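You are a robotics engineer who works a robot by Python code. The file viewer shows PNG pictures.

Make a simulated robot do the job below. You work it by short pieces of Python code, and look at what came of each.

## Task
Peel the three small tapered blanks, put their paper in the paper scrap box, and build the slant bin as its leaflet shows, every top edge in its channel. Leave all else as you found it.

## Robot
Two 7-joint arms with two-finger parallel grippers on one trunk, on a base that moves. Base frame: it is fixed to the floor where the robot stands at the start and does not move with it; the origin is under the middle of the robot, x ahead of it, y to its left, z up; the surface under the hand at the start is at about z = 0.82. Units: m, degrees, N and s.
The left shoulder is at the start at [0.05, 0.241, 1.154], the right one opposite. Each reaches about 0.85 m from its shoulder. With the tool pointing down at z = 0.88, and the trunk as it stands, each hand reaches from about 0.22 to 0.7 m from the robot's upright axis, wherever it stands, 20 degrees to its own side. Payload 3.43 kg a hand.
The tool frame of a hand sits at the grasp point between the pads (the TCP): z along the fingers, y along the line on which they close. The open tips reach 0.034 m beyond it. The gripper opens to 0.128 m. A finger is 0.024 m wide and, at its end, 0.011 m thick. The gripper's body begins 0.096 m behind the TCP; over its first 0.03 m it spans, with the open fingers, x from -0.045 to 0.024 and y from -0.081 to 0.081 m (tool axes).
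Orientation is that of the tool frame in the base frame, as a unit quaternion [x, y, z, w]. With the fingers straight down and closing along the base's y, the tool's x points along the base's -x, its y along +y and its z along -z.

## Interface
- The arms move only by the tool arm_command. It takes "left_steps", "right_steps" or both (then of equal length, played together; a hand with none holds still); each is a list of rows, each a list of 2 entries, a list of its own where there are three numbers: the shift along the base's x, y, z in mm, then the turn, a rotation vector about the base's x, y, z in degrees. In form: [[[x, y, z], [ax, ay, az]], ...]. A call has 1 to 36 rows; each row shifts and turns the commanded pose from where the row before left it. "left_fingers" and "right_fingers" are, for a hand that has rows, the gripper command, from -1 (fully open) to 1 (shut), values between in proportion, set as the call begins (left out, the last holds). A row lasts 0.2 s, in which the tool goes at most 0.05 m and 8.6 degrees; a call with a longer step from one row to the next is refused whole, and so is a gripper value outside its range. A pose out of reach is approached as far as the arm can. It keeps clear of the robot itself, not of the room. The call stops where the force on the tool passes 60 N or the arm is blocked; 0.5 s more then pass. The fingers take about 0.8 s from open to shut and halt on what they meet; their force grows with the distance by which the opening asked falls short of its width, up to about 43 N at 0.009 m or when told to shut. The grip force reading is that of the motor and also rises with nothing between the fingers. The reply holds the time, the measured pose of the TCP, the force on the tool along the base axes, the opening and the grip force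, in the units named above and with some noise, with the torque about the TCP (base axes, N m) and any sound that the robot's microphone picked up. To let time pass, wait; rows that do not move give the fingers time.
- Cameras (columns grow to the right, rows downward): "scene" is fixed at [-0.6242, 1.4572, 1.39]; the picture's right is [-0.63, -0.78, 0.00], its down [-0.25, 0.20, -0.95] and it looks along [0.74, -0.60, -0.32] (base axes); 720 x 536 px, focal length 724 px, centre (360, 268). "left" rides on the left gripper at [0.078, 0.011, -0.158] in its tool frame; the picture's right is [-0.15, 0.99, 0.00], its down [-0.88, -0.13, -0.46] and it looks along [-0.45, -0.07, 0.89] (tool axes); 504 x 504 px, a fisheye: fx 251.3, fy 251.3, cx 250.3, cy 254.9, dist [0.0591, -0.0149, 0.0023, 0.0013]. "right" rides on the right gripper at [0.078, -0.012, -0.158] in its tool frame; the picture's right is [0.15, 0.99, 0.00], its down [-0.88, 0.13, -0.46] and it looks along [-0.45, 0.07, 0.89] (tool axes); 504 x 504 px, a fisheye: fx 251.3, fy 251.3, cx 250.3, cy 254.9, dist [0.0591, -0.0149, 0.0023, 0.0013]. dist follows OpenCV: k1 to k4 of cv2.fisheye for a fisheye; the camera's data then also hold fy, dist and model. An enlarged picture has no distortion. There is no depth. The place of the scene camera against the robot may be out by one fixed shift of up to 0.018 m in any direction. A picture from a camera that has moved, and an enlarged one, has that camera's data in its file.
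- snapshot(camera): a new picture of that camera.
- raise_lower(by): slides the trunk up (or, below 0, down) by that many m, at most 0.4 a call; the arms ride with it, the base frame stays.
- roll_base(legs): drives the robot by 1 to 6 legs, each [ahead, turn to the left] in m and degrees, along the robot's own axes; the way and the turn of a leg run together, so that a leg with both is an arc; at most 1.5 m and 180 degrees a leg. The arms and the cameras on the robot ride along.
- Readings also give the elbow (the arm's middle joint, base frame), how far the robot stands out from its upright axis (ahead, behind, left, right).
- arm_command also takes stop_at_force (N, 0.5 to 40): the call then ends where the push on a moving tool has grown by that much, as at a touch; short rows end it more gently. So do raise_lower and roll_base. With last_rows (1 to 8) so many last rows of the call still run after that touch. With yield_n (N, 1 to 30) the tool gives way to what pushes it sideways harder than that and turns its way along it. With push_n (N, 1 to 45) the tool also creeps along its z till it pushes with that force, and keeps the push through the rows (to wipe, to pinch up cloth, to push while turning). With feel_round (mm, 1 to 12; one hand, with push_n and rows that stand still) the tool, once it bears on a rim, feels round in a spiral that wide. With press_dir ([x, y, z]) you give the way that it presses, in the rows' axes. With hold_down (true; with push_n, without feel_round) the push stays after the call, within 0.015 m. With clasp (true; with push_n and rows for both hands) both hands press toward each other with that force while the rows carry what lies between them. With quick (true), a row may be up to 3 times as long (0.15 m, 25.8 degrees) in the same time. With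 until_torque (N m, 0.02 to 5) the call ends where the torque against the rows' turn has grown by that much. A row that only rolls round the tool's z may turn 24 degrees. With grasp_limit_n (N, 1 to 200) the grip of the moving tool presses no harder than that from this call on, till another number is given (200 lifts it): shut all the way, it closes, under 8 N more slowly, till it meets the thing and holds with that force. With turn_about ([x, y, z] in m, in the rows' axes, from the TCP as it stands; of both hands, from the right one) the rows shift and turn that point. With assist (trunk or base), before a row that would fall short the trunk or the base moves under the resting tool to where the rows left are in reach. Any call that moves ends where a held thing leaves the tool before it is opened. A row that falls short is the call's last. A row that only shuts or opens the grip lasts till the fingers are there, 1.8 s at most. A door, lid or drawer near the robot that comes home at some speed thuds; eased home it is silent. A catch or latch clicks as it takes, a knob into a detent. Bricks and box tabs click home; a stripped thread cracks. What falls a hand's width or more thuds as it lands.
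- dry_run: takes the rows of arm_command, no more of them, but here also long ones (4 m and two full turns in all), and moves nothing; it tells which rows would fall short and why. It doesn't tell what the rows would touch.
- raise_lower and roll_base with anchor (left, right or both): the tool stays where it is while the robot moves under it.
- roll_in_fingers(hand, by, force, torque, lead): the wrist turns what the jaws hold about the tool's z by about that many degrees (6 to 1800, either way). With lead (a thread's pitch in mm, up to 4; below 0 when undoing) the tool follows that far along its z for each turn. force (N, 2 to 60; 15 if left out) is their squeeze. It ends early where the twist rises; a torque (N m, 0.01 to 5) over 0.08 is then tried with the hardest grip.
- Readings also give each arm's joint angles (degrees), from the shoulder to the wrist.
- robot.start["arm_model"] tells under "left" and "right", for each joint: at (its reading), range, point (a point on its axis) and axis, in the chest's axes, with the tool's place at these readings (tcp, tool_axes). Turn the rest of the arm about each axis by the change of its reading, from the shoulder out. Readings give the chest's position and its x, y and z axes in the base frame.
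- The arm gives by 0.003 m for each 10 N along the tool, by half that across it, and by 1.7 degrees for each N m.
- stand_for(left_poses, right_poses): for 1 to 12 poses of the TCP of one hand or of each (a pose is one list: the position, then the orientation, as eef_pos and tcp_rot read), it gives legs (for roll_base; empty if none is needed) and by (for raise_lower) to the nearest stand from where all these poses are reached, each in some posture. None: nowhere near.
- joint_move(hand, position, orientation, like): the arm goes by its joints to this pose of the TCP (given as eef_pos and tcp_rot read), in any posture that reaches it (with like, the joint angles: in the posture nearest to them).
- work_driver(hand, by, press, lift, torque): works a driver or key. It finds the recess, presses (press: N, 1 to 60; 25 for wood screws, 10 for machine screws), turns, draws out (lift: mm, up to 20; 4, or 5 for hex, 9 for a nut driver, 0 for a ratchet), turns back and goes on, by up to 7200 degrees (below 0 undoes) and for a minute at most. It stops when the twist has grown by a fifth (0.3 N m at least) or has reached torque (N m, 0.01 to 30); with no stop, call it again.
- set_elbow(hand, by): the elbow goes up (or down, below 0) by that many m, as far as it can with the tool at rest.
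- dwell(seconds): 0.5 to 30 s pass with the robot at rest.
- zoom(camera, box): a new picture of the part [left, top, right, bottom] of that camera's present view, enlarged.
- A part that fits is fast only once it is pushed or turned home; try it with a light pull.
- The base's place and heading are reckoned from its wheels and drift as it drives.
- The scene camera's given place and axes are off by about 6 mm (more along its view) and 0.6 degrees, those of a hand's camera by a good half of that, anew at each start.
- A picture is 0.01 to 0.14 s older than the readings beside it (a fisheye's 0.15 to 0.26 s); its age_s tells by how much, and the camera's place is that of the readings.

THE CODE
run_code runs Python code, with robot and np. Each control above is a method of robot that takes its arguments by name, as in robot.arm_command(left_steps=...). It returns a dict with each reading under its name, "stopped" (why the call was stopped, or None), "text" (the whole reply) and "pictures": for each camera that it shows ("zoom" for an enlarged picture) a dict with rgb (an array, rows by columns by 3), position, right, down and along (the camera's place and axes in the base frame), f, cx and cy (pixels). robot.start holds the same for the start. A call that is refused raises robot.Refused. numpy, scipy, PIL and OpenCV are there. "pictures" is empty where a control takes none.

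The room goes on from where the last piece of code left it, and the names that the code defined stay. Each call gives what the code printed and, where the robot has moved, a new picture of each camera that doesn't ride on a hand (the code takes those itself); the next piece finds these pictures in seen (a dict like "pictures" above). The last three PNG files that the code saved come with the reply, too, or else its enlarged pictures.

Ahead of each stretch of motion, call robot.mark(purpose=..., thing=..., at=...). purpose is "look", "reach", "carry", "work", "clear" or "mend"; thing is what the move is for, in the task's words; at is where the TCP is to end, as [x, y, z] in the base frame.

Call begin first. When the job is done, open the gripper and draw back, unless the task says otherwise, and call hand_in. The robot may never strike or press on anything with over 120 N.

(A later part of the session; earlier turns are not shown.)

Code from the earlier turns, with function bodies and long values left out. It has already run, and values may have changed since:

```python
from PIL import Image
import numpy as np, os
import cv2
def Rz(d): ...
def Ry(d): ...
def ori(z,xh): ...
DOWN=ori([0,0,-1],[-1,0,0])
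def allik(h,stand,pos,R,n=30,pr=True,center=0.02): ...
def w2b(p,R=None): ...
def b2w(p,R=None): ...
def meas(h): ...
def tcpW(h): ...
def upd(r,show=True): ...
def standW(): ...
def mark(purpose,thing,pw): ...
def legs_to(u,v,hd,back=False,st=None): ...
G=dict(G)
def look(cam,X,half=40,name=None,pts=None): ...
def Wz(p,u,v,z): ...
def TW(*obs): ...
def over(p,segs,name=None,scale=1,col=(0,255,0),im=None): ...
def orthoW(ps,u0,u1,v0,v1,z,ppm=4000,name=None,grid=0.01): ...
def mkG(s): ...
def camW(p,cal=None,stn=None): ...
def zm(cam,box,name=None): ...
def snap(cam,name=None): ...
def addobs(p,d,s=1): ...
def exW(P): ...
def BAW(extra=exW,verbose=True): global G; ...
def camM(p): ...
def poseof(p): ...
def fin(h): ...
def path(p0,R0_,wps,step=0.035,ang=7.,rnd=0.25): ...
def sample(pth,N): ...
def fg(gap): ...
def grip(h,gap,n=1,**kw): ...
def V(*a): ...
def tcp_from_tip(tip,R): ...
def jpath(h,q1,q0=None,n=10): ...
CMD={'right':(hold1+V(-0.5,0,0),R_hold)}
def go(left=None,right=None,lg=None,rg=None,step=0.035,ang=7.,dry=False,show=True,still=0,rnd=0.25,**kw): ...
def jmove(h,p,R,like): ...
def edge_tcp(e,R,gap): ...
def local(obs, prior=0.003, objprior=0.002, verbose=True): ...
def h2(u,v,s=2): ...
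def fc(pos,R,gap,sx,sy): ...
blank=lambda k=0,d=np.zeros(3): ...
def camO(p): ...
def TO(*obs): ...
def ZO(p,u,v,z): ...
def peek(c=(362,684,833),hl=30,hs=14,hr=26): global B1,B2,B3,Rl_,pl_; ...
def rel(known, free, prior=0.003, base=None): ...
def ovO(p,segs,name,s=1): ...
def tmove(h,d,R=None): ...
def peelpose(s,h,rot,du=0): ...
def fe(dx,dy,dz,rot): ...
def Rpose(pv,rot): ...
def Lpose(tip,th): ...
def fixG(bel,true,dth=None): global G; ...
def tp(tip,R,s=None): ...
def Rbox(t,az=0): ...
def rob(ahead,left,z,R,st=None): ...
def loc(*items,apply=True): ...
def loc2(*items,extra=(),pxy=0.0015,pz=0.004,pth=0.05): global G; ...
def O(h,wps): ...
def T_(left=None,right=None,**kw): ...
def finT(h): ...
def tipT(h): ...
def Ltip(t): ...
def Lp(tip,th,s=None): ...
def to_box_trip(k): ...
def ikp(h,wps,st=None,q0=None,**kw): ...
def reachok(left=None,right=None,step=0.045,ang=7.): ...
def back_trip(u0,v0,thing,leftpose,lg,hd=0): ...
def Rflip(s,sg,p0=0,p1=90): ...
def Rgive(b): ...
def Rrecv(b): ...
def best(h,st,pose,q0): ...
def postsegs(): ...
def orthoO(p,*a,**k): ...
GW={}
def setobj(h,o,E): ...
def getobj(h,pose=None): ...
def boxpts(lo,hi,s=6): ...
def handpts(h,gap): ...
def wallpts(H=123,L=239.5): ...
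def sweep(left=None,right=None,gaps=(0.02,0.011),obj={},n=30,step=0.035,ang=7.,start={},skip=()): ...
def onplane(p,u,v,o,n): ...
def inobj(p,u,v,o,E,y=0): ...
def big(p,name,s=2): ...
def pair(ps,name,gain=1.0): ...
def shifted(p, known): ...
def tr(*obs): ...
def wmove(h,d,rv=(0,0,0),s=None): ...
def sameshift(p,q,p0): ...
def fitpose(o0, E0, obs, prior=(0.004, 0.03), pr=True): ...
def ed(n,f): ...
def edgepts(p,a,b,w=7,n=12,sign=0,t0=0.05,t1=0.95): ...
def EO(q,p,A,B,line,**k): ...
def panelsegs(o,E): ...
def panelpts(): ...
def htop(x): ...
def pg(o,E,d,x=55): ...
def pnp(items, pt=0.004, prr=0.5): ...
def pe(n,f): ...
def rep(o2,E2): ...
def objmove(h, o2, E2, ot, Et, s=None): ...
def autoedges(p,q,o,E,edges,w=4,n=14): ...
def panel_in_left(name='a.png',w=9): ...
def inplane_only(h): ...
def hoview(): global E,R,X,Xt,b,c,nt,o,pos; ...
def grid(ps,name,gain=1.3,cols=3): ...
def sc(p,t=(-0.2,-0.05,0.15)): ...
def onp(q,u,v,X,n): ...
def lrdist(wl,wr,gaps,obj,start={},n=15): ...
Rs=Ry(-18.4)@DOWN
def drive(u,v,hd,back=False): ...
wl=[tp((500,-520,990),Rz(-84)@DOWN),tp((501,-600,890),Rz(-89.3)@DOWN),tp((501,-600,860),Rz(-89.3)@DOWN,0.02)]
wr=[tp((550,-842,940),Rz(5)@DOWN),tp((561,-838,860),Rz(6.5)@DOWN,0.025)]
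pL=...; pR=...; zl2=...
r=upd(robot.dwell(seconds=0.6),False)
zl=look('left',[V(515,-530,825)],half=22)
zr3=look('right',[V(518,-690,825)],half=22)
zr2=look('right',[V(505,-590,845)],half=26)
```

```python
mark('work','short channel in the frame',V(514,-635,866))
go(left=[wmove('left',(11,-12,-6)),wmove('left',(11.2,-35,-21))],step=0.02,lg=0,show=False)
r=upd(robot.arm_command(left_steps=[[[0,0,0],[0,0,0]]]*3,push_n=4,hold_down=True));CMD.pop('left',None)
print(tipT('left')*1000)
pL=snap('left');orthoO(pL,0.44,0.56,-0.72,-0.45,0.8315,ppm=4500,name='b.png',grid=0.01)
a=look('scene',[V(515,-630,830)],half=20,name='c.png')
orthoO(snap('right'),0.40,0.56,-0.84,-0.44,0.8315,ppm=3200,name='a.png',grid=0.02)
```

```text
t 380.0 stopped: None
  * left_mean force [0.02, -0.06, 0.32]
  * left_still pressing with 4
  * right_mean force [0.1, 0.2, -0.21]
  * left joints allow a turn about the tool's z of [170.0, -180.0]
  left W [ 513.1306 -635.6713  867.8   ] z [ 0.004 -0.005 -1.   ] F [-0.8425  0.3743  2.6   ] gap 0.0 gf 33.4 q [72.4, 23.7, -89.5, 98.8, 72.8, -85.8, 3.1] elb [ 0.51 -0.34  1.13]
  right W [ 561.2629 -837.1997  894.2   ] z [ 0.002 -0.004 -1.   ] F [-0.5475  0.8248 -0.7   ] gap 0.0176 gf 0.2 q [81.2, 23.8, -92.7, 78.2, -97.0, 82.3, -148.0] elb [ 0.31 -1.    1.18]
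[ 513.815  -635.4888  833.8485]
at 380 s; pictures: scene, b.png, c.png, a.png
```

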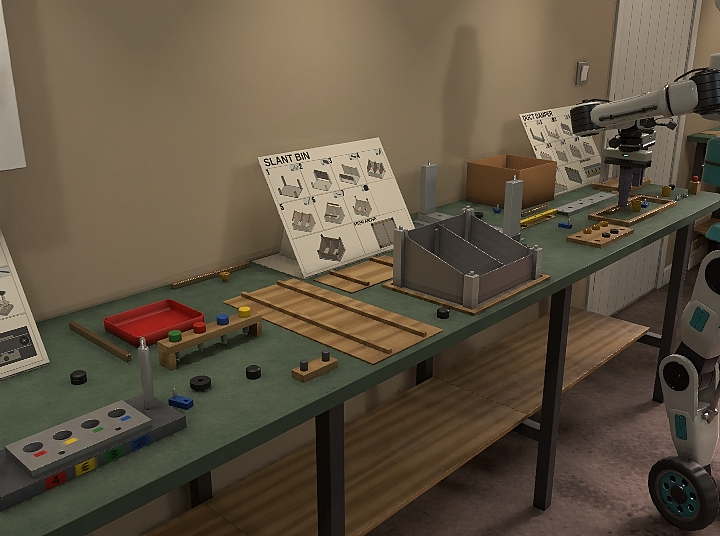

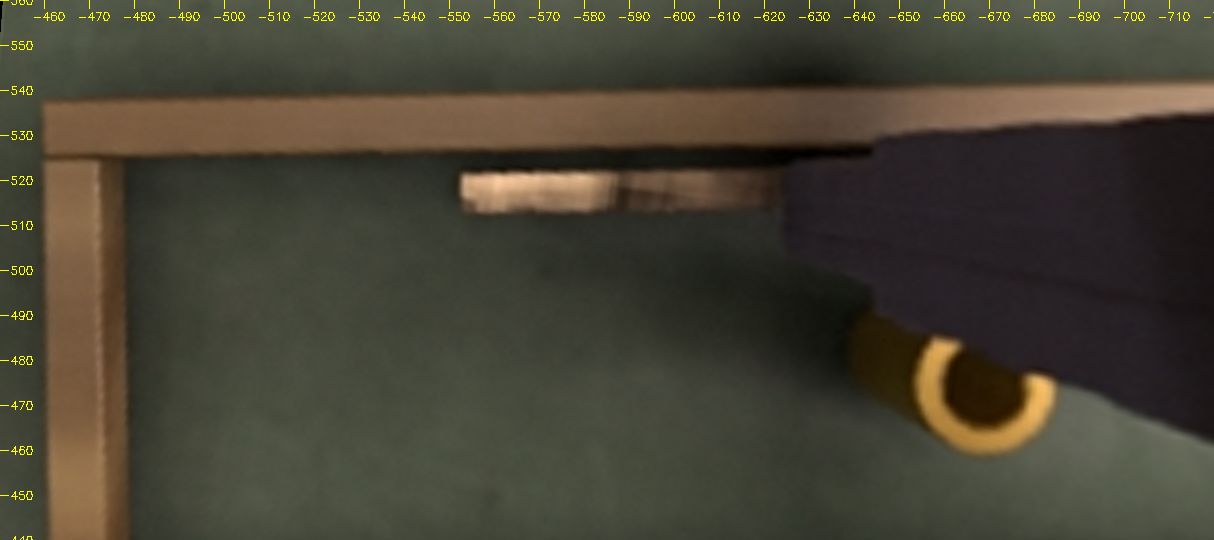

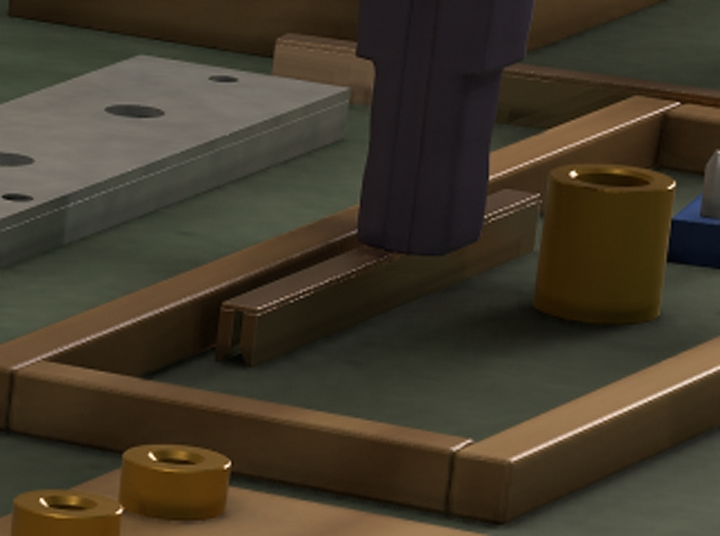

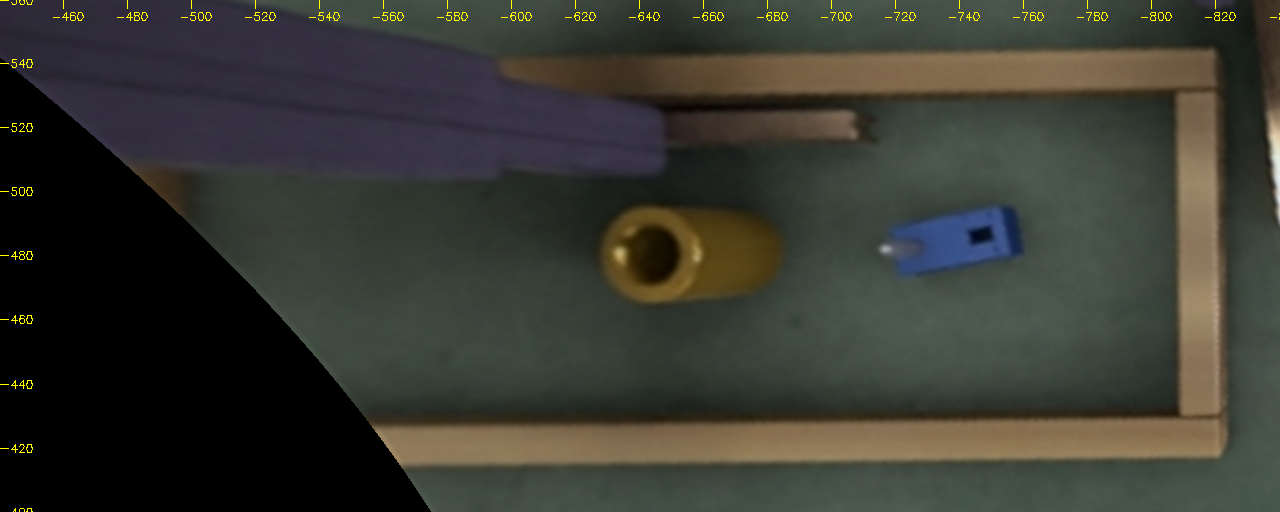

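```python
def rowsW(ds): return [[[float(x) for x in G['R']@np.array(d,float)],[0,0,0]] for d in ds]
mark('work','short channel in the frame',V(500,-583,867))
r=upd(robot.arm_command(left_steps=rowsW([(-0.5,5,0),(-1.5,9,0),(-2.5,9,0),(-3,9,0),(-3,9,0),(-2.5,7,0),(-1.5,4,0),(0,0,0)]),push_n=4,hold_down=True));CMD.pop('left',None)
print(tipT('left')*1000)
pL=snap('left');orthoO(pL,0.44,0.56,-0.72,-0.45,0.8315,ppm=4500,name='b.png',grid=0.01)
a=look('scene',[V(505,-590,830)],half=20,name='c.png')
orthoO(snap('right'),0.40,0.56,-0.84,-0.44,0.8315,ppm=3200,name='a.png',grid=0.02)
```

```text
t 381.8 stopped: None
  * left_still pressing with 4
  * left joints allow a turn about the tool's z of [180.0, -180.0]
  left W [ 499.975  -585.1644  868.4   ] z [ 0.008 -0.006 -1.   ] F [ 0.5266 -1.4327  3.5   ] gap 0.0 gf 33.2 q [71.1, 33.3, -89.8, 109.6, 71.4, -85.5, 4.5] elb [ 0.5  -0.28  1.13]
  right W [ 561.0074 -837.4541  894.2   ] z [ 0.002 -0.006 -1.   ] F [-0.1356  0.8436  0.3   ] gap 0.0176 gf 0.1 q [81.2, 23.8, -92.7, 78.3, -97.0, 82.3, -148.0] elb [ 0.32 -1.    1.17]
[ 499.6438 -584.0522  832.1718]
at 382 s; pictures: scene, b.png, c.png, a.png
```

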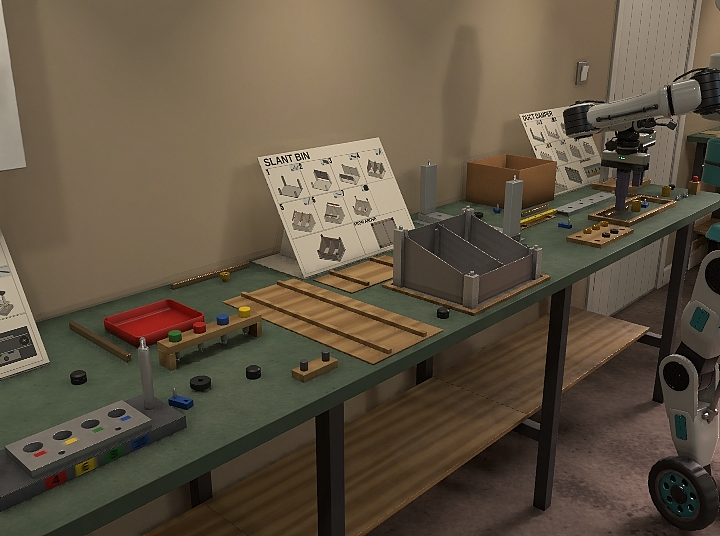

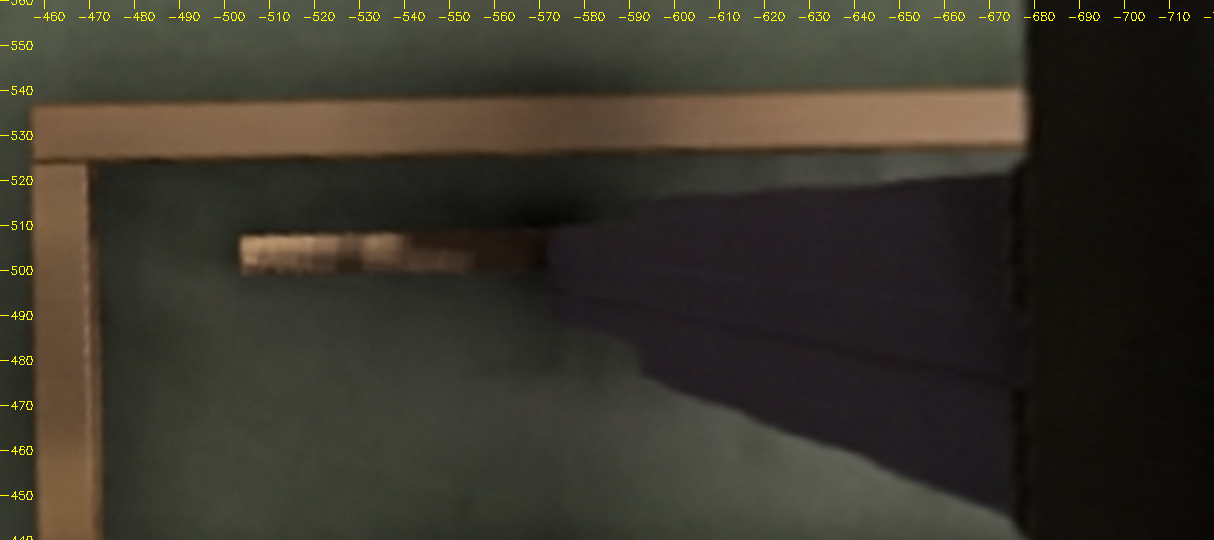

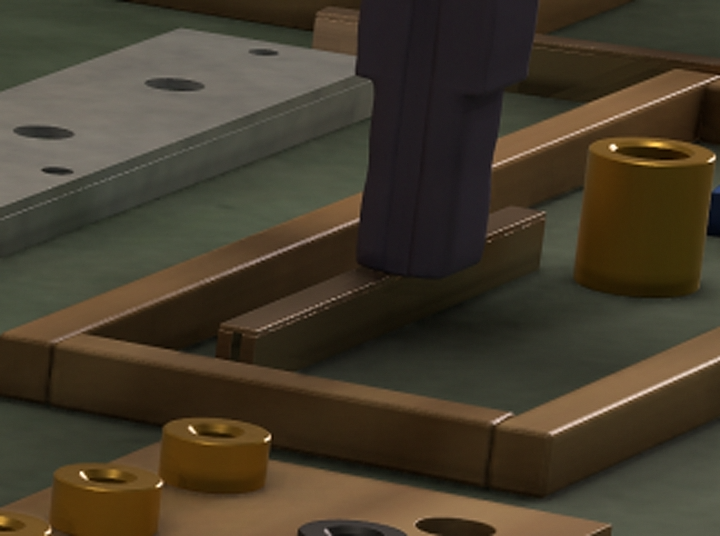

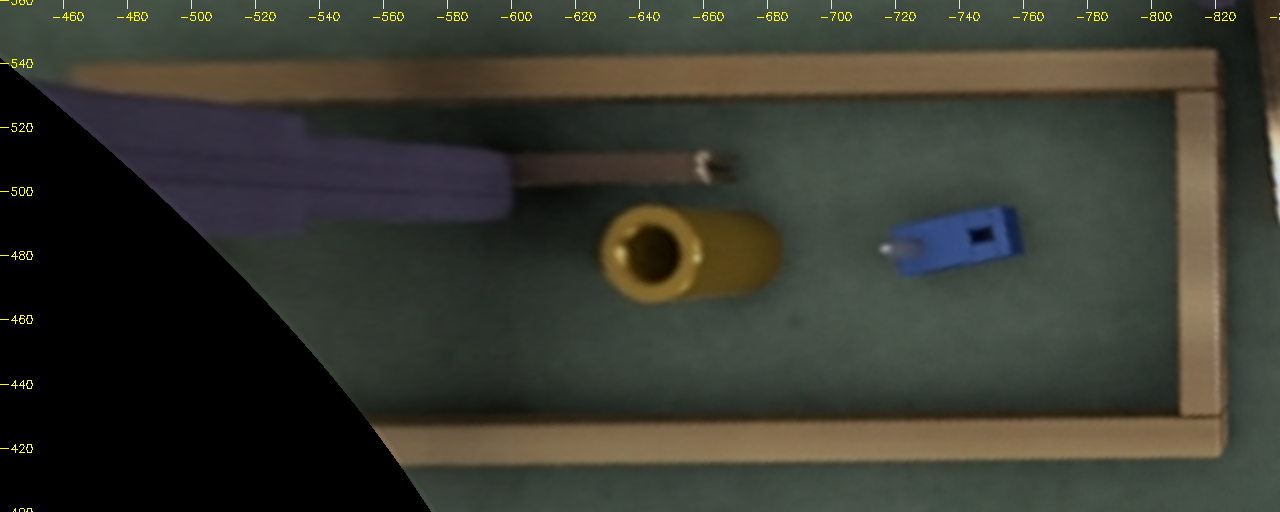

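```python
mark('reach','short channels',V(504.7,-579.5,856))
go(left=[wmove('left',(0,0,5),s=0.005)],right=[wmove('right',(2,1.5,-10))],show=False)
go(left=[wmove('left',(5,4.5,0),s=0.004)],right=[wmove('right',(1.2,0.9,-12))],lg=0.0155,still=2)
print(tipT('left')*1000,tipT('right')*1000)
pL=snap('left');pR=snap('right')
zl=look('left',[V(505,-570,833)],half=38);zr=look('right',[V(562,-836,833)],half=45)
pair([zl,zr],'c.png',1.3)
orthoO(pL,0.47,0.55,-0.68,-0.48,0.8318,ppm=5000,name='a.png',grid=0.01)
orthoO(pR,0.47,0.66,-0.88,-0.79,0.8318,ppm=5000,name='b.png',grid=0.01)
```

```text
t 383.2 stopped: None
  * left_mean force [0.03, -0.17, -0.47]
  * right_mean force [0.25, -0.11, -0.08]
  * left joints allow a turn about the tool's z of [180.0, -180.0]
  * right joints allow a turn about the tool's z of [320.0, -20.0]
  left W [ 504.4023 -577.8974  871.4   ] z [ 0.004 -0.002 -1.   ] F [ 0.196  -0.0396  0.1   ] gap 0.0152 gf 0.1 q [71.5, 34.3, -89.3, 109.7, 72.2, -85.9, 3.4] elb [ 0.5  -0.28  1.14]
  right W [ 564.2127 -833.2049  873.7   ] z [ 0.002 -0.004 -1.   ] F [-0.2148  0.4515 -0.3   ] gap 0.0176 gf 0.1 q [79.3, 22.3, -93.5, 75.8, -98.2, 80.3, -148.6] elb [ 0.32 -1.    1.16]
   left fin [ 504.  -577.4  871. ] err [-0.5  2.  -0.2] [0.24 0.11 0.  ]
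   right fin [ 563.6 -834.1  871.8] err [-0.6  1.5  1.3] [-0.2  -0.06 -0.34]
[ 504.1135 -577.4014  836.9719] [ 563.6108 -834.1797  839.2519]
at 383 s; pictures: scene, c.png, a.png, b.png
```

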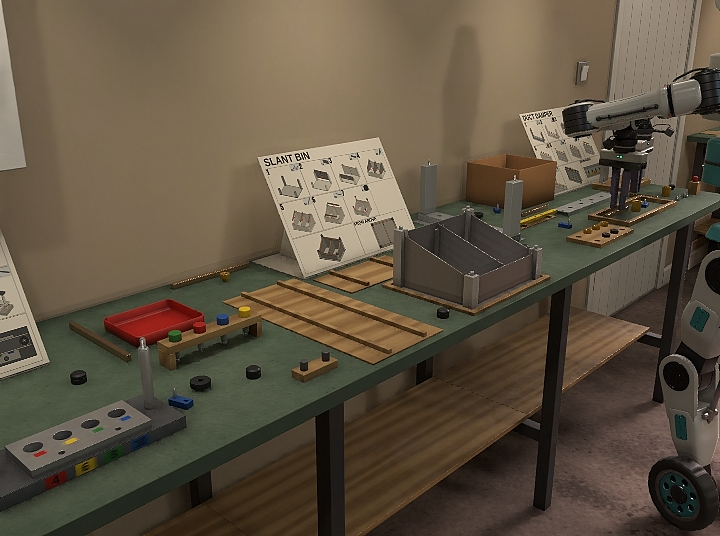

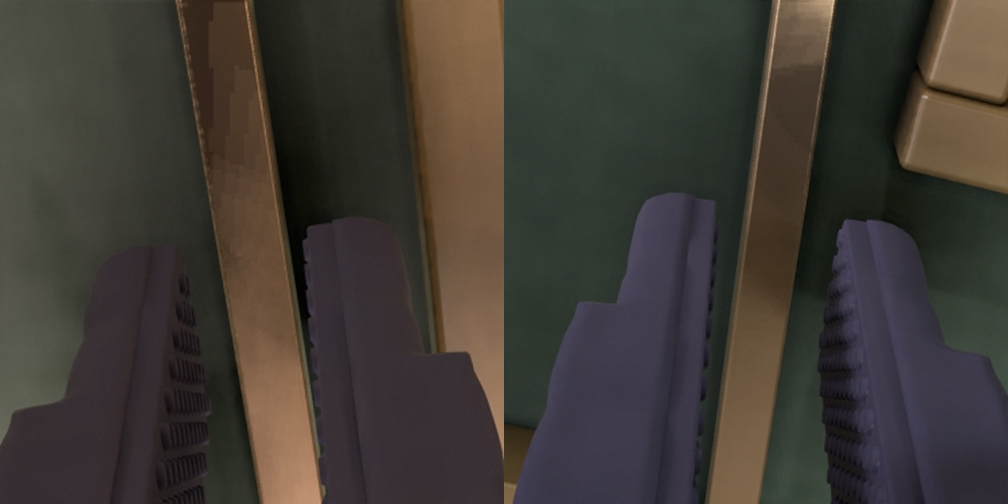

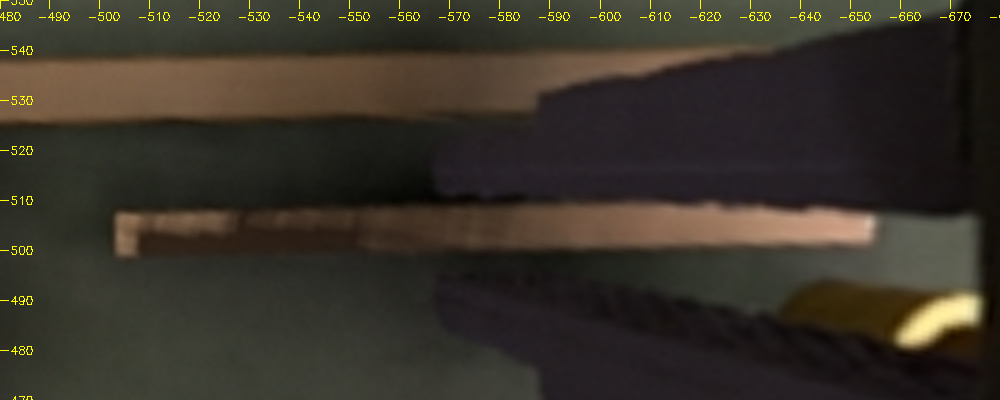

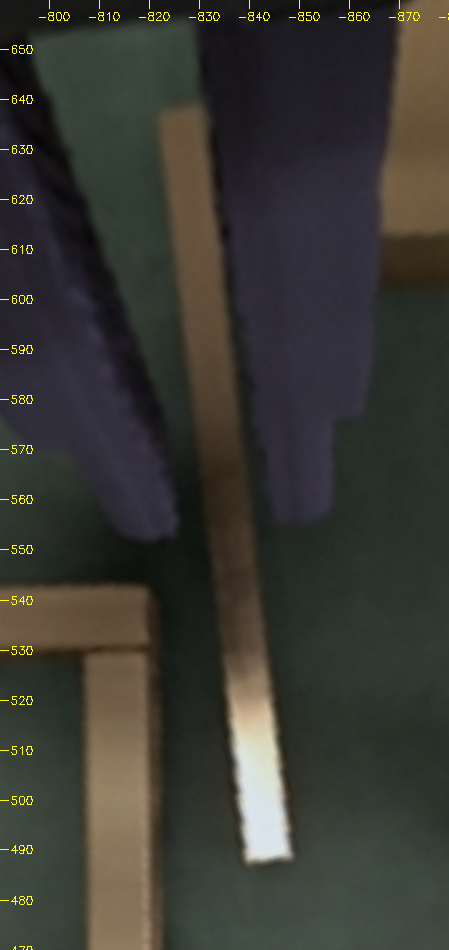

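```python
r=go(left=[wmove('left',(0.8,-1.6,-14.3))],right=[wmove('right',(-0.3,-0.7,-16.5))],step=0.008,stop_at_force=4)
if not r['stopped']:
    upd(robot.arm_command(left_steps=[[[0,0,0],[0,0,0]]],right_steps=[[[0,0,0],[0,0,0]]],left_fingers=1,right_fingers=1))
print(tipT('left')*1000,tipT('right')*1000)
pL=snap('left');pR=snap('right')
orthoO(pL,0.47,0.55,-0.68,-0.48,0.8318,ppm=5000,name='a.png',grid=0.01)
orthoO(pR,0.47,0.66,-0.88,-0.79,0.8318,ppm=5000,name='b.png',grid=0.01)
a=look('scene',[V(505,-580,830)],half=16,name='c.png')
```

```text
t 384.4 stopped: None
  * left joints allow a turn about the tool's z of [180.0, -190.0]
  * right joints allow a turn about the tool's z of [350.0, -20.0]
  left W [ 504.7527 -579.1924  856.2   ] z [ 0.004 -0.002 -1.   ] F [-1.1387 -0.5861 -0.3   ] gap 0.0152 gf 0.0 q [70.1, 33.7, -90.2, 108.0, 70.5, -84.4, 2.8] elb [ 0.5  -0.28  1.13]
  right W [ 564.6621 -834.0098  857.5   ] z [ 0.002 -0.004 -1.   ] F [-0.2148  0.4515  0.2   ] gap 0.0176 gf 0.0 q [77.8, 21.9, -94.1, 74.5, -99.1, 78.7, -149.2] elb [ 0.32 -0.99  1.15]
   left fin [ 504.7 -580.8  854.6] err [-0.5  0.2 -2.3] [ 0.32  0.1  -0.09]
   right fin [ 563.5 -834.9  855.4] err [-0.4  1.4  1.4] [-0.35 -0.04 -0.29]
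t 385.1 stopped: None
  * left_mean force [-0.19, -0.09, -0.18]
  * right_mean force [0.07, 0.34, -0.17]
  * left joints allow a turn about the tool's z of [180.0, -190.0]
  * right joints allow a turn about the tool's z of [350.0, -20.0]
  left W [ 504.7527 -579.1924  856.    ] z [ 0.004 -0.002 -1.   ] F [0.8248 0.5475 0.6   ] gap 0.0082 gf 42.9 q [70.0, 33.7, -90.2, 108.0, 70.5, -84.4, 2.8] elb [ 0.5  -0.28  1.13]
  right W [ 564.8967 -834.3633  857.4   ] z [-0.002  0.    -1.   ] F [ 0.2148 -0.4515  0.2   ] gap 0.0081 gf 42.7 q [77.7, 21.8, -94.0, 74.1, -98.7, 78.8, -150.0] elb [ 0.32 -0.99  1.16]
[ 504.9177 -580.7635  820.3621] [ 563.5462 -836.2503  822.1186]
at 385 s; pictures: scene, a.png, b.png, c.png
```

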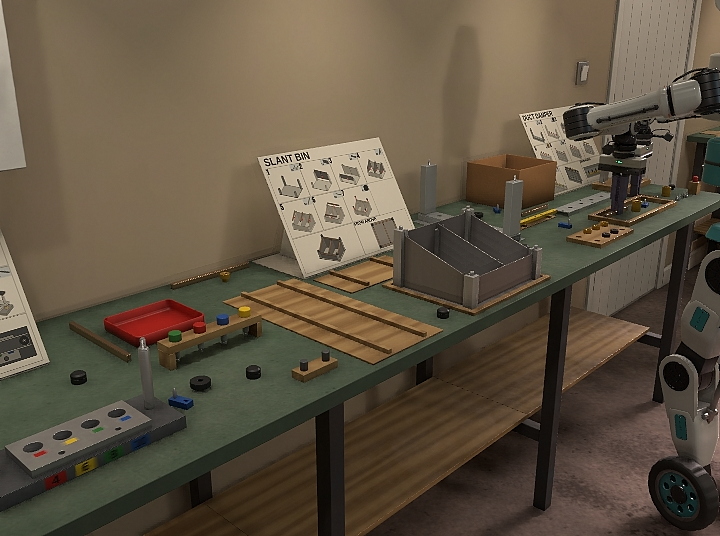

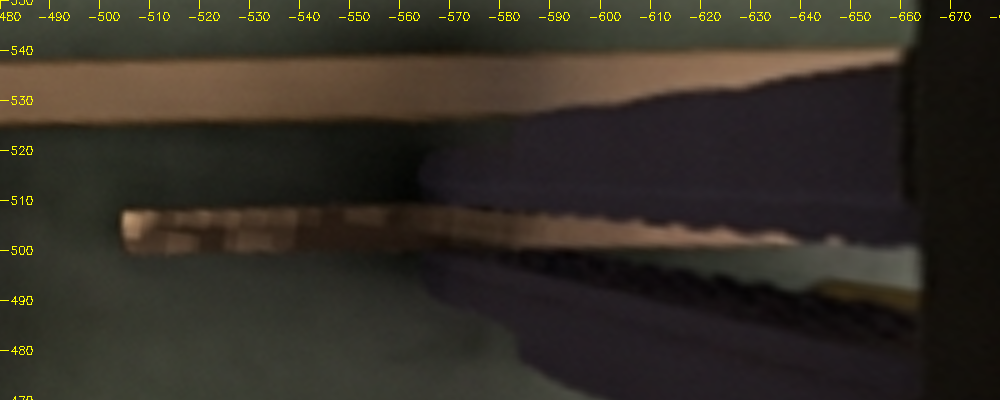

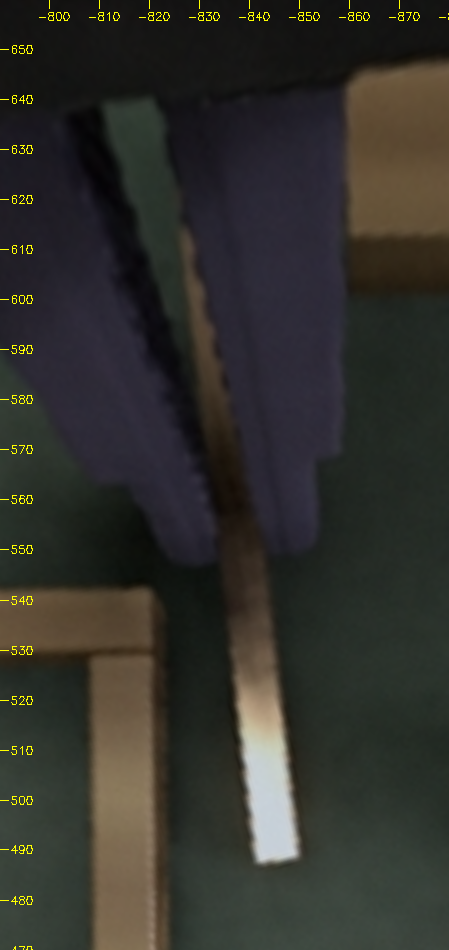

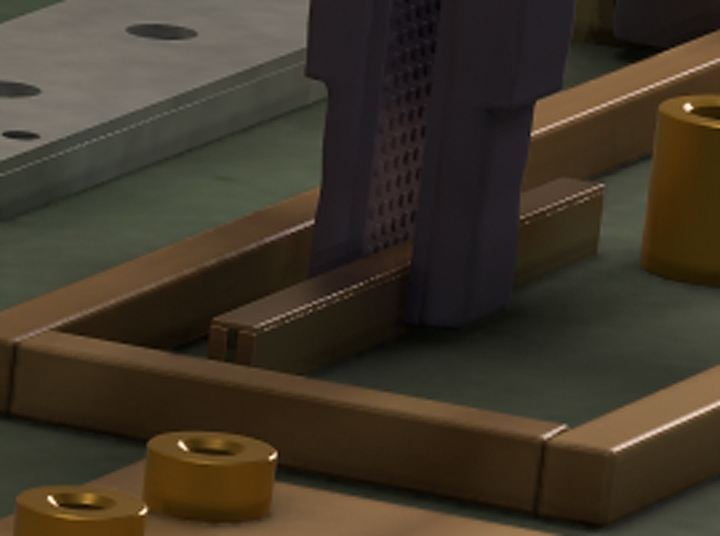

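```python
Ec=np.array([[1.,0,0],[0,-1,0],[0,0,-1]])
GW['left']=(np.array([0.0003,0,0.0363]),Ec);GW['right']=(np.array([-0.0002,0,0.0368]),Ec)
stB=(0.09,0.04,22,1.2)
def viaStand(pose,st):
    # the pose that will be `pose` once the base stands at st
    p,R=pose[:2];M=Rz(-st[2]);q=M@(p-np.array([st[0],st[1],0]));return rob(q[0],q[1],q[2],M@R)
cl=viaStand(tp((455,365,1010),Rs),stB);cr=viaStand(tp((455,105,1010),Rs),stB);print(cl[0],cr[0])
wl=[wmove('left',(0,0,45),s=0.025),(V(530,-560,990),Ry(-6)@Rz(-70)@DOWN),cl]
wr=[wmove('right',(0,0,45),s=0.025),(V(480,-790,990),Ry(-6)@Rz(-15)@DOWN),cr]
ikp('left',wl);ikp('right',wr)
def chpts(L=152): return boxpts((-L/2,-4.4,0),(L/2,4.4,13.6),5)
lrdist(wl,wr,(0.008,0.008),{'left':chpts(),'right':chpts()})
reachok(wl,wr)
```

```text
[ 0.5728 -0.5451  1.0423] [ 0.4087 -0.7468  1.0423]
left [ 74.  35. -87. 112.  75. -89.   4.] err 0.000 elbow [ 0.5  -0.28  1.15] wrist [ 0.5  -0.58  1.14]
left [ 84.  39. -82. 116.  82. -96.  23.] err 0.000 elbow [ 0.51 -0.26  1.2 ] wrist [ 0.51 -0.56  1.22]
left [ 82.  50. -71. 121.  78. -91.  47.] err 0.000 elbow [ 0.48 -0.21  1.2 ] wrist [ 0.52 -0.5   1.27]
right [  84.   23.  -96.   77.  -94.   81. -149.] err 0.000 elbow [ 0.32 -1.    1.19] wrist [ 0.56 -0.84  1.14]
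right [  91.   32.  -90.  109.  -95.   87. -105.] err 0.000 elbow [ 0.29 -1.04  1.22] wrist [ 0.46 -0.79  1.22]
right [103.  22. -91. 127. -93.  97. -54.] err 0.000 elbow [ 0.32 -1.    1.28] wrist [ 0.35 -0.7   1.27]
[126, 126, 126, 126, 122, 113, 102, 89, 78, 72, 72, 74, 79, 87, 98]
every row is in reach
at 385 s; pictures: scene
```

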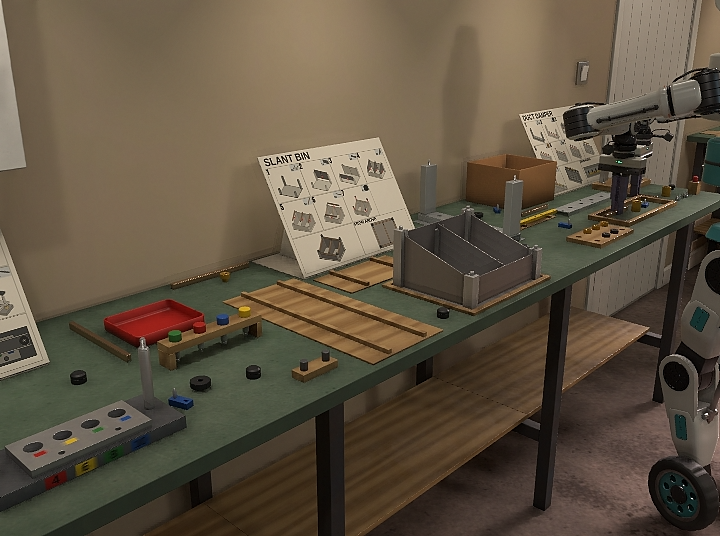

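```python
mark('carry','short channels',V(457,362.6,945))
go(left=wl,right=wr,ang=7)
r=drive(0.09,0.04,22)
pL=snap('left');pR=snap('right')
ovO(pL,postsegs(),'b.png',2);ovO(pR,postsegs(),'c.png',2)
```

```text
t 387.8 stopped: None
  * left joints allow a turn about the tool's z of [220.0, -130.0]
  * right joints allow a turn about the tool's z of [220.0, -110.0]
  left W [ 573.4612 -545.6382 1042.    ] z [ 0.244 -0.203 -0.948] F [ 0.4703 -0.1971 -0.5   ] gap 0.0082 gf 42.7 q [84.8, 49.5, -73.2, 119.8, 80.1, -89.9, 46.2] elb [ 0.48 -0.21  1.2 ]
  right W [ 408.0136 -741.8524 1044.3   ] z [ 0.245 -0.203 -0.948] F [ 0.7268  0.5673 -0.2   ] gap 0.0081 gf 43.3 q [100.2, 21.7, -87.4, 126.4, -93.5, 100.7, -54.0] elb [ 0.32 -1.    1.27]
   left fin [ 572.5 -546.  1040.8] err [-0.2 -0.8 -1.5] [-0.27  0.27 -0.24]
   right fin [ 410.1 -743.7 1040.4] err [ 1.4  3.1 -1.9] [-0.03 -0.13 -0.29]
[[0.0, 107.39249726763302], [0.6137986196683244, 0.0], [0.0, -68.2669740158341]]
t 398.5 stopped: None
  left W [ 451.5183  379.0423 1042.9   ] z [ 0.315 -0.003 -0.949] F [-0.2555 -0.2544  0.2   ] gap 0.0082 gf 42.7 q [84.7, 49.3, -73.2, 119.6, 80.1, -90.0, 46.1] elb [0.16 0.58 1.2 ]
  right W [ 450.4284  120.7394 1043.    ] z [ 0.315  0.001 -0.949] F [-0.2555 -0.2544 -0.7   ] gap 0.0081 gf 43.1 q [100.2, 21.9, -87.3, 126.4, -93.3, 100.7, -54.3] elb [ 0.54 -0.13  1.26]
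(np.float64(0.10106481655293782), np.float64(0.05188168176922506), np.float64(22.874476748201058), 1.2136)
at 398 s; pictures: scene, b.png, c.png
```

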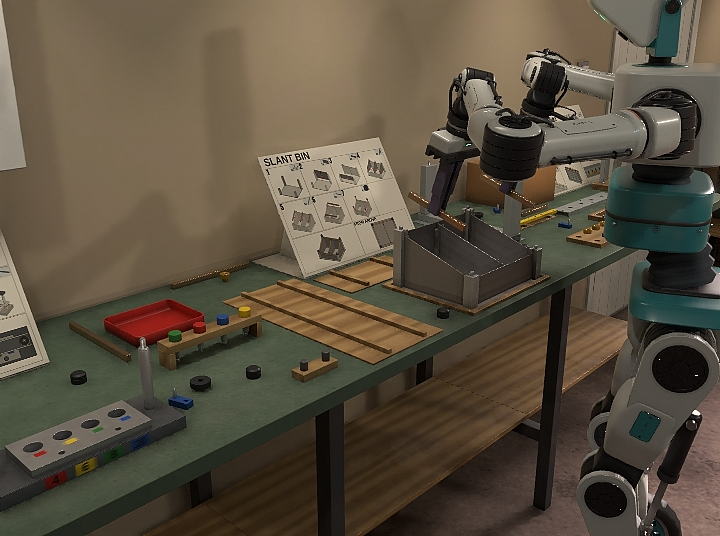

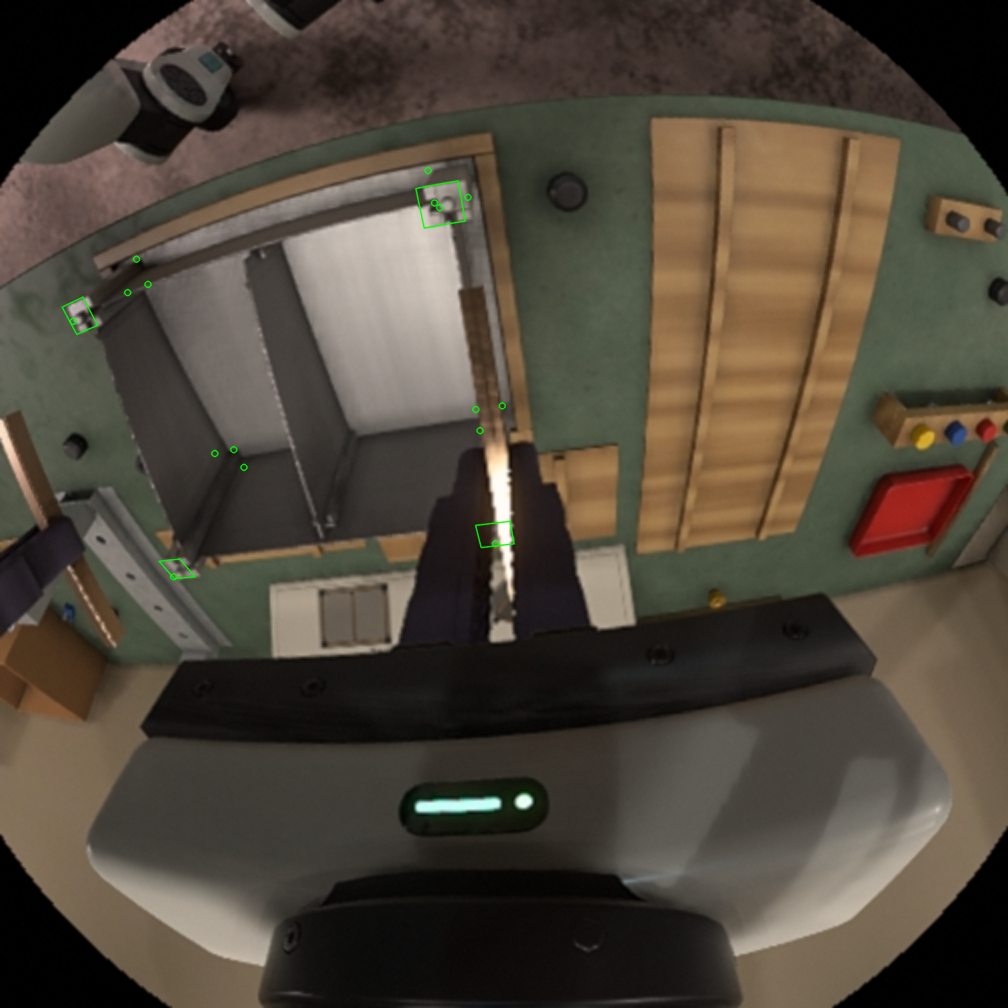

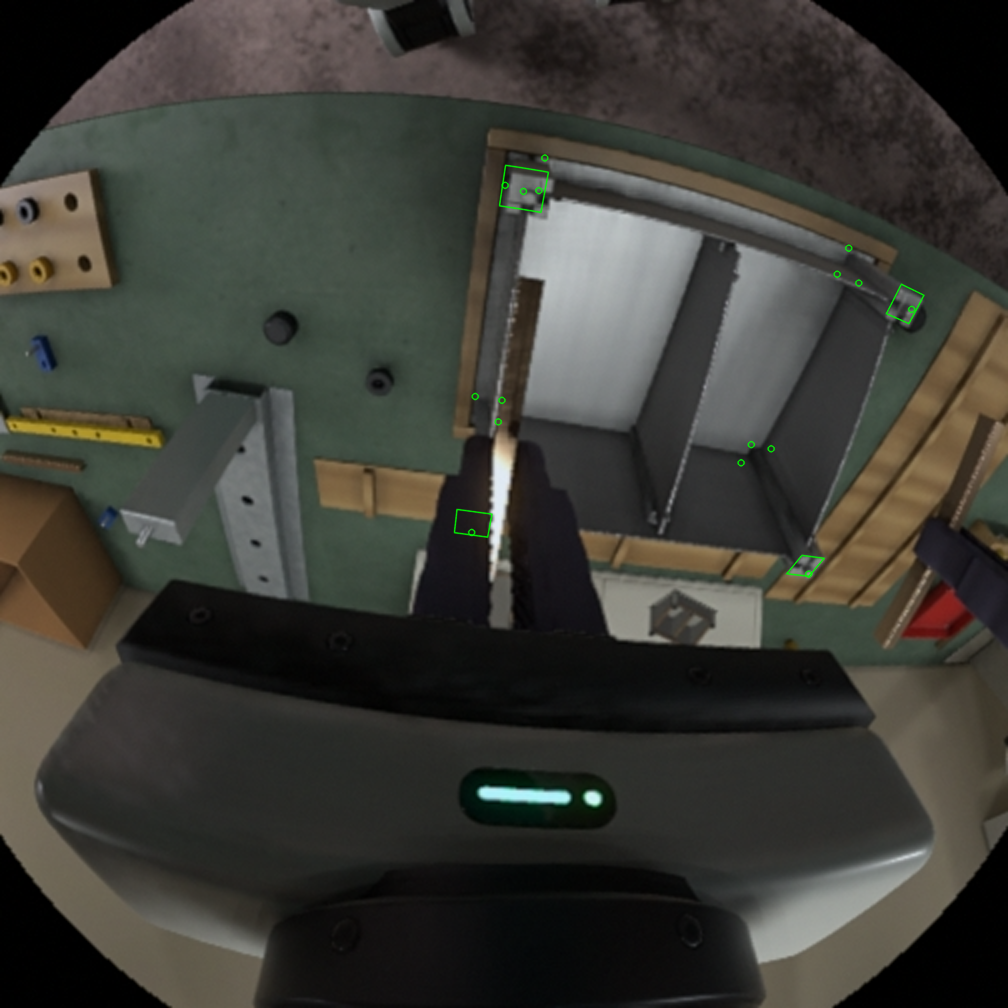

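```python
PC={'FL':V(373.3,362.6,892.4),'FR':V(373.3,112.6,892.4),'BL':V(563.3,362.6,952.3),'BR':V(563.3,112.6,952.3)}
lz={k:look('left',[PC[k]],half=20) for k in ('FL','FR','BR')};rz={k:look('right',[PC[k]],half=20) for k in ('FR','FL','BL')}
grid(list(lz.values())+list(rz.values()),'a.png',1.2)
s1=look('scene',[V(545,362.6,942)],half=14);s2=look('scene',[V(392,362.6,892)],half=14);pair([s1,s2],'b.png',1.8)
s3=look('scene',[V(468,362.6,960)],half=50,name='c.png')
```

```text
at 398 s; pictures: a.png, b.png, c.png
```

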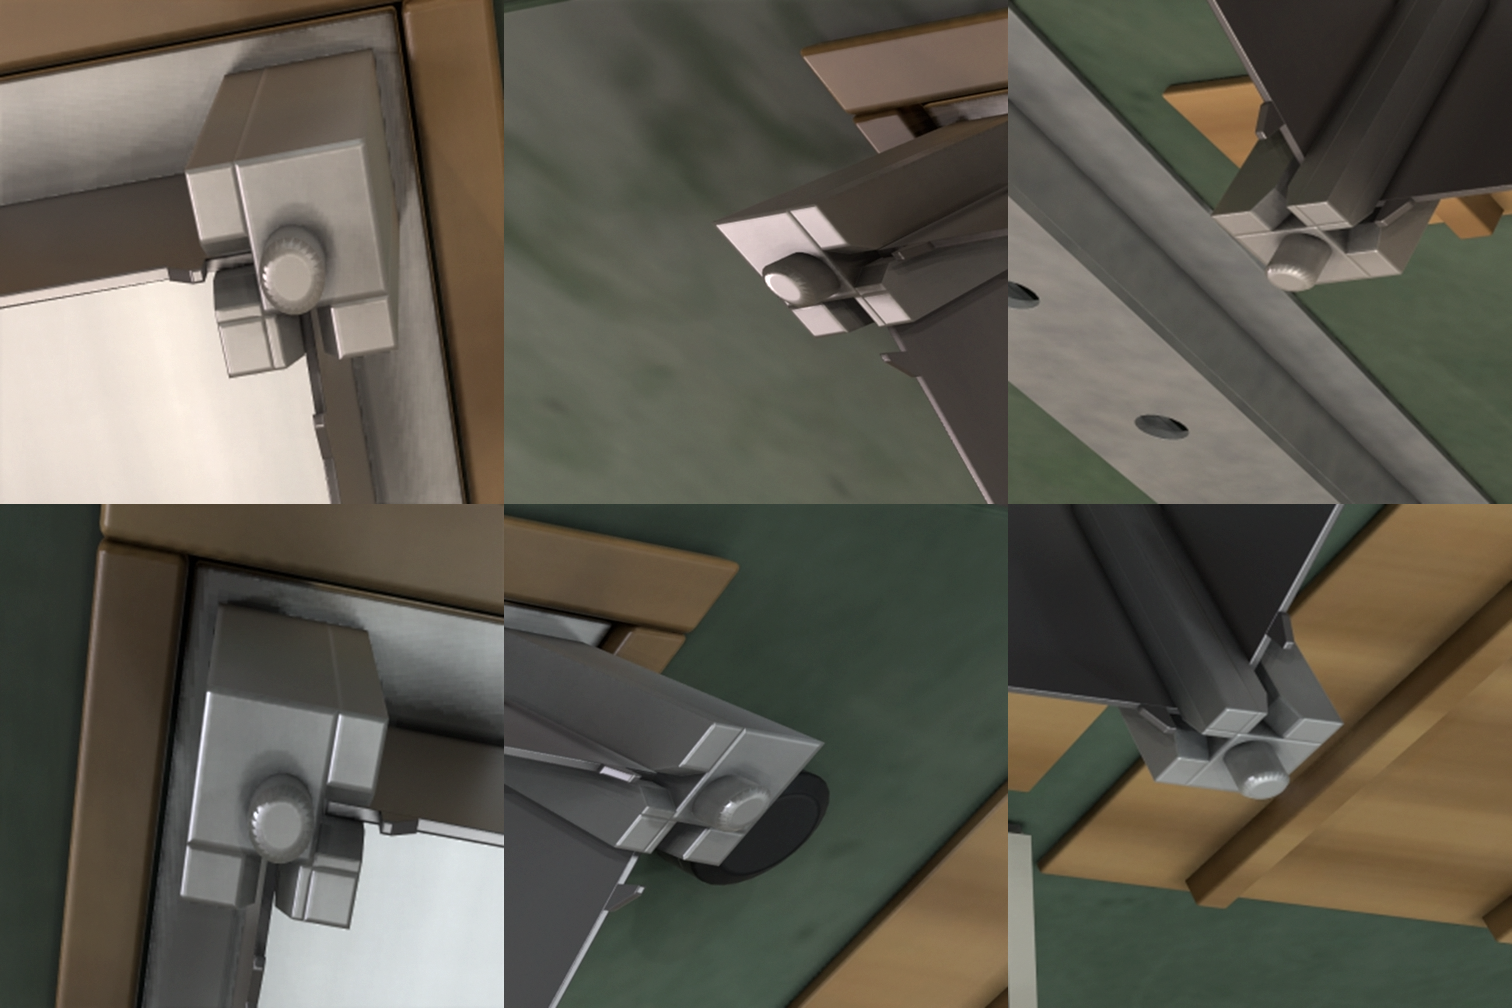

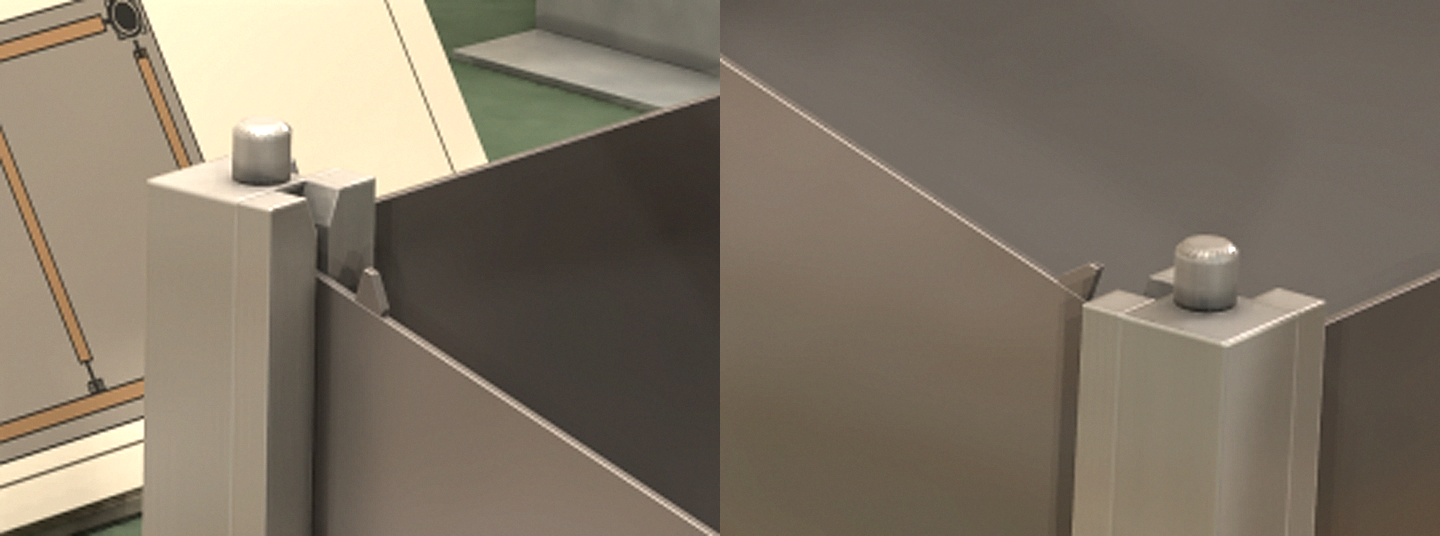

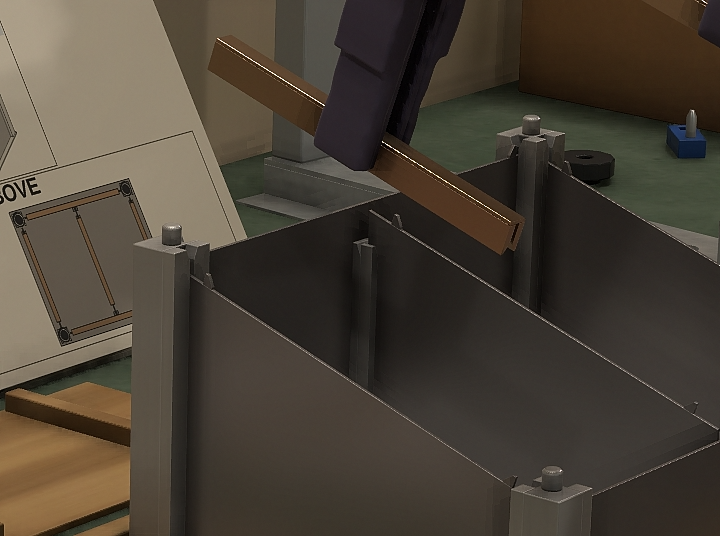

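```python
loc2((lz['FL'],{'FLw':(186,172),'FLo':(363,140),'FLs':(394,349),'FLi':(229,376)},1),(lz['FR'],{'FRo':(212,224),'FRw':(313,205),'FRi':(407,321),'FRs':(309,335)},1),(lz['BR'],{'BRs':(204,215),'BRi':(315,202),'BRw':(393,274)},1),
     (rz['FR'],{'FRo':(206,186),'FRw':(388,217),'FRi':(351,424),'FRs':(180,393)},1),(rz['FL'],{'FLw':(212,220),'FLo':(319,240),'FLs':(216,361),'FLi':(110,344)},1),(rz['BL'],{'BLi':(218,205),'BLs':(335,219),'BLw':(146,277)},1))
print(standW())
q1=shifted(s1,[('BLo',148,181),('BLs',272,210),('BLi',376,178)]);q2=shifted(s2,[('FLs',363,304),('FLo',504,344),('FLw',605,301)])
ev=np.array([0,1.,0])
B1=onp(q1,383,317,(0,363.35,0),ev);B2=onp(q1,372,270,(0,363.35,0),ev);F1=onp(q2,338,282,(0,363.35,0),ev);F2=onp(q2,377,264,(0,363.35,0),ev)
print(B1,B2,F1,F2,np.linalg.norm(B1-F1),np.linalg.norm(B2-F2),np.degrees(np.arctan2((B1-F1)[2],(B1-F1)[0])),(B1+F1)/2)
print('right panel ears from left cam',onp(camO(lz['BR']),272,128,(0,113.35,0),ev),onp(camO(lz['FR']),414,376,(0,113.35,0),ev))
print('left panel ears from right cam',onp(camO(rz['BL']),274,108,(0,361.85,0),ev),onp(camO(rz['FL']),103,406,(0,361.85,0),ev))
```

```text
fix -0.15 [-3.0363 -3.6301] res [0.]
res [0.2 0.3 0.7 0.5 0.7 0.4 0.4 0.4 0.5 0.3 0.3 0.1 0.2 0.5 0.6 0.3 0.4 0.1 0.2 0.3 0.1 0.1] OFF [1.5 0.  0.2] [-1.5 -0.1  3.2]
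(np.float64(0.09802856193749558), np.float64(0.048251533969243414), np.float64(22.723905921579785), 1.2136)
scene shift [0.22 0.15 0.34] res [0.13 0.08 0.1 ]
scene shift [-0.33 -0.01 -0.04] res [0.24 0.15 0.12]
[540.9953 363.35   937.502 ] [543.0912 363.35   943.6684] [395.1238 363.35   890.1529] [389.2704 363.35   893.9774] 153.36380073028593 161.6479251728665 17.98317195996763 [468.0595 363.35   913.8275]
right panel ears from left cam [545.5898 113.35   939.4378] [394.8844 113.35   890.4406]
left panel ears from right cam [541.6513 361.85   937.1571] [395.8552 361.85   889.9657]
at 398 s; pictures: none, as the robot has not moved
```

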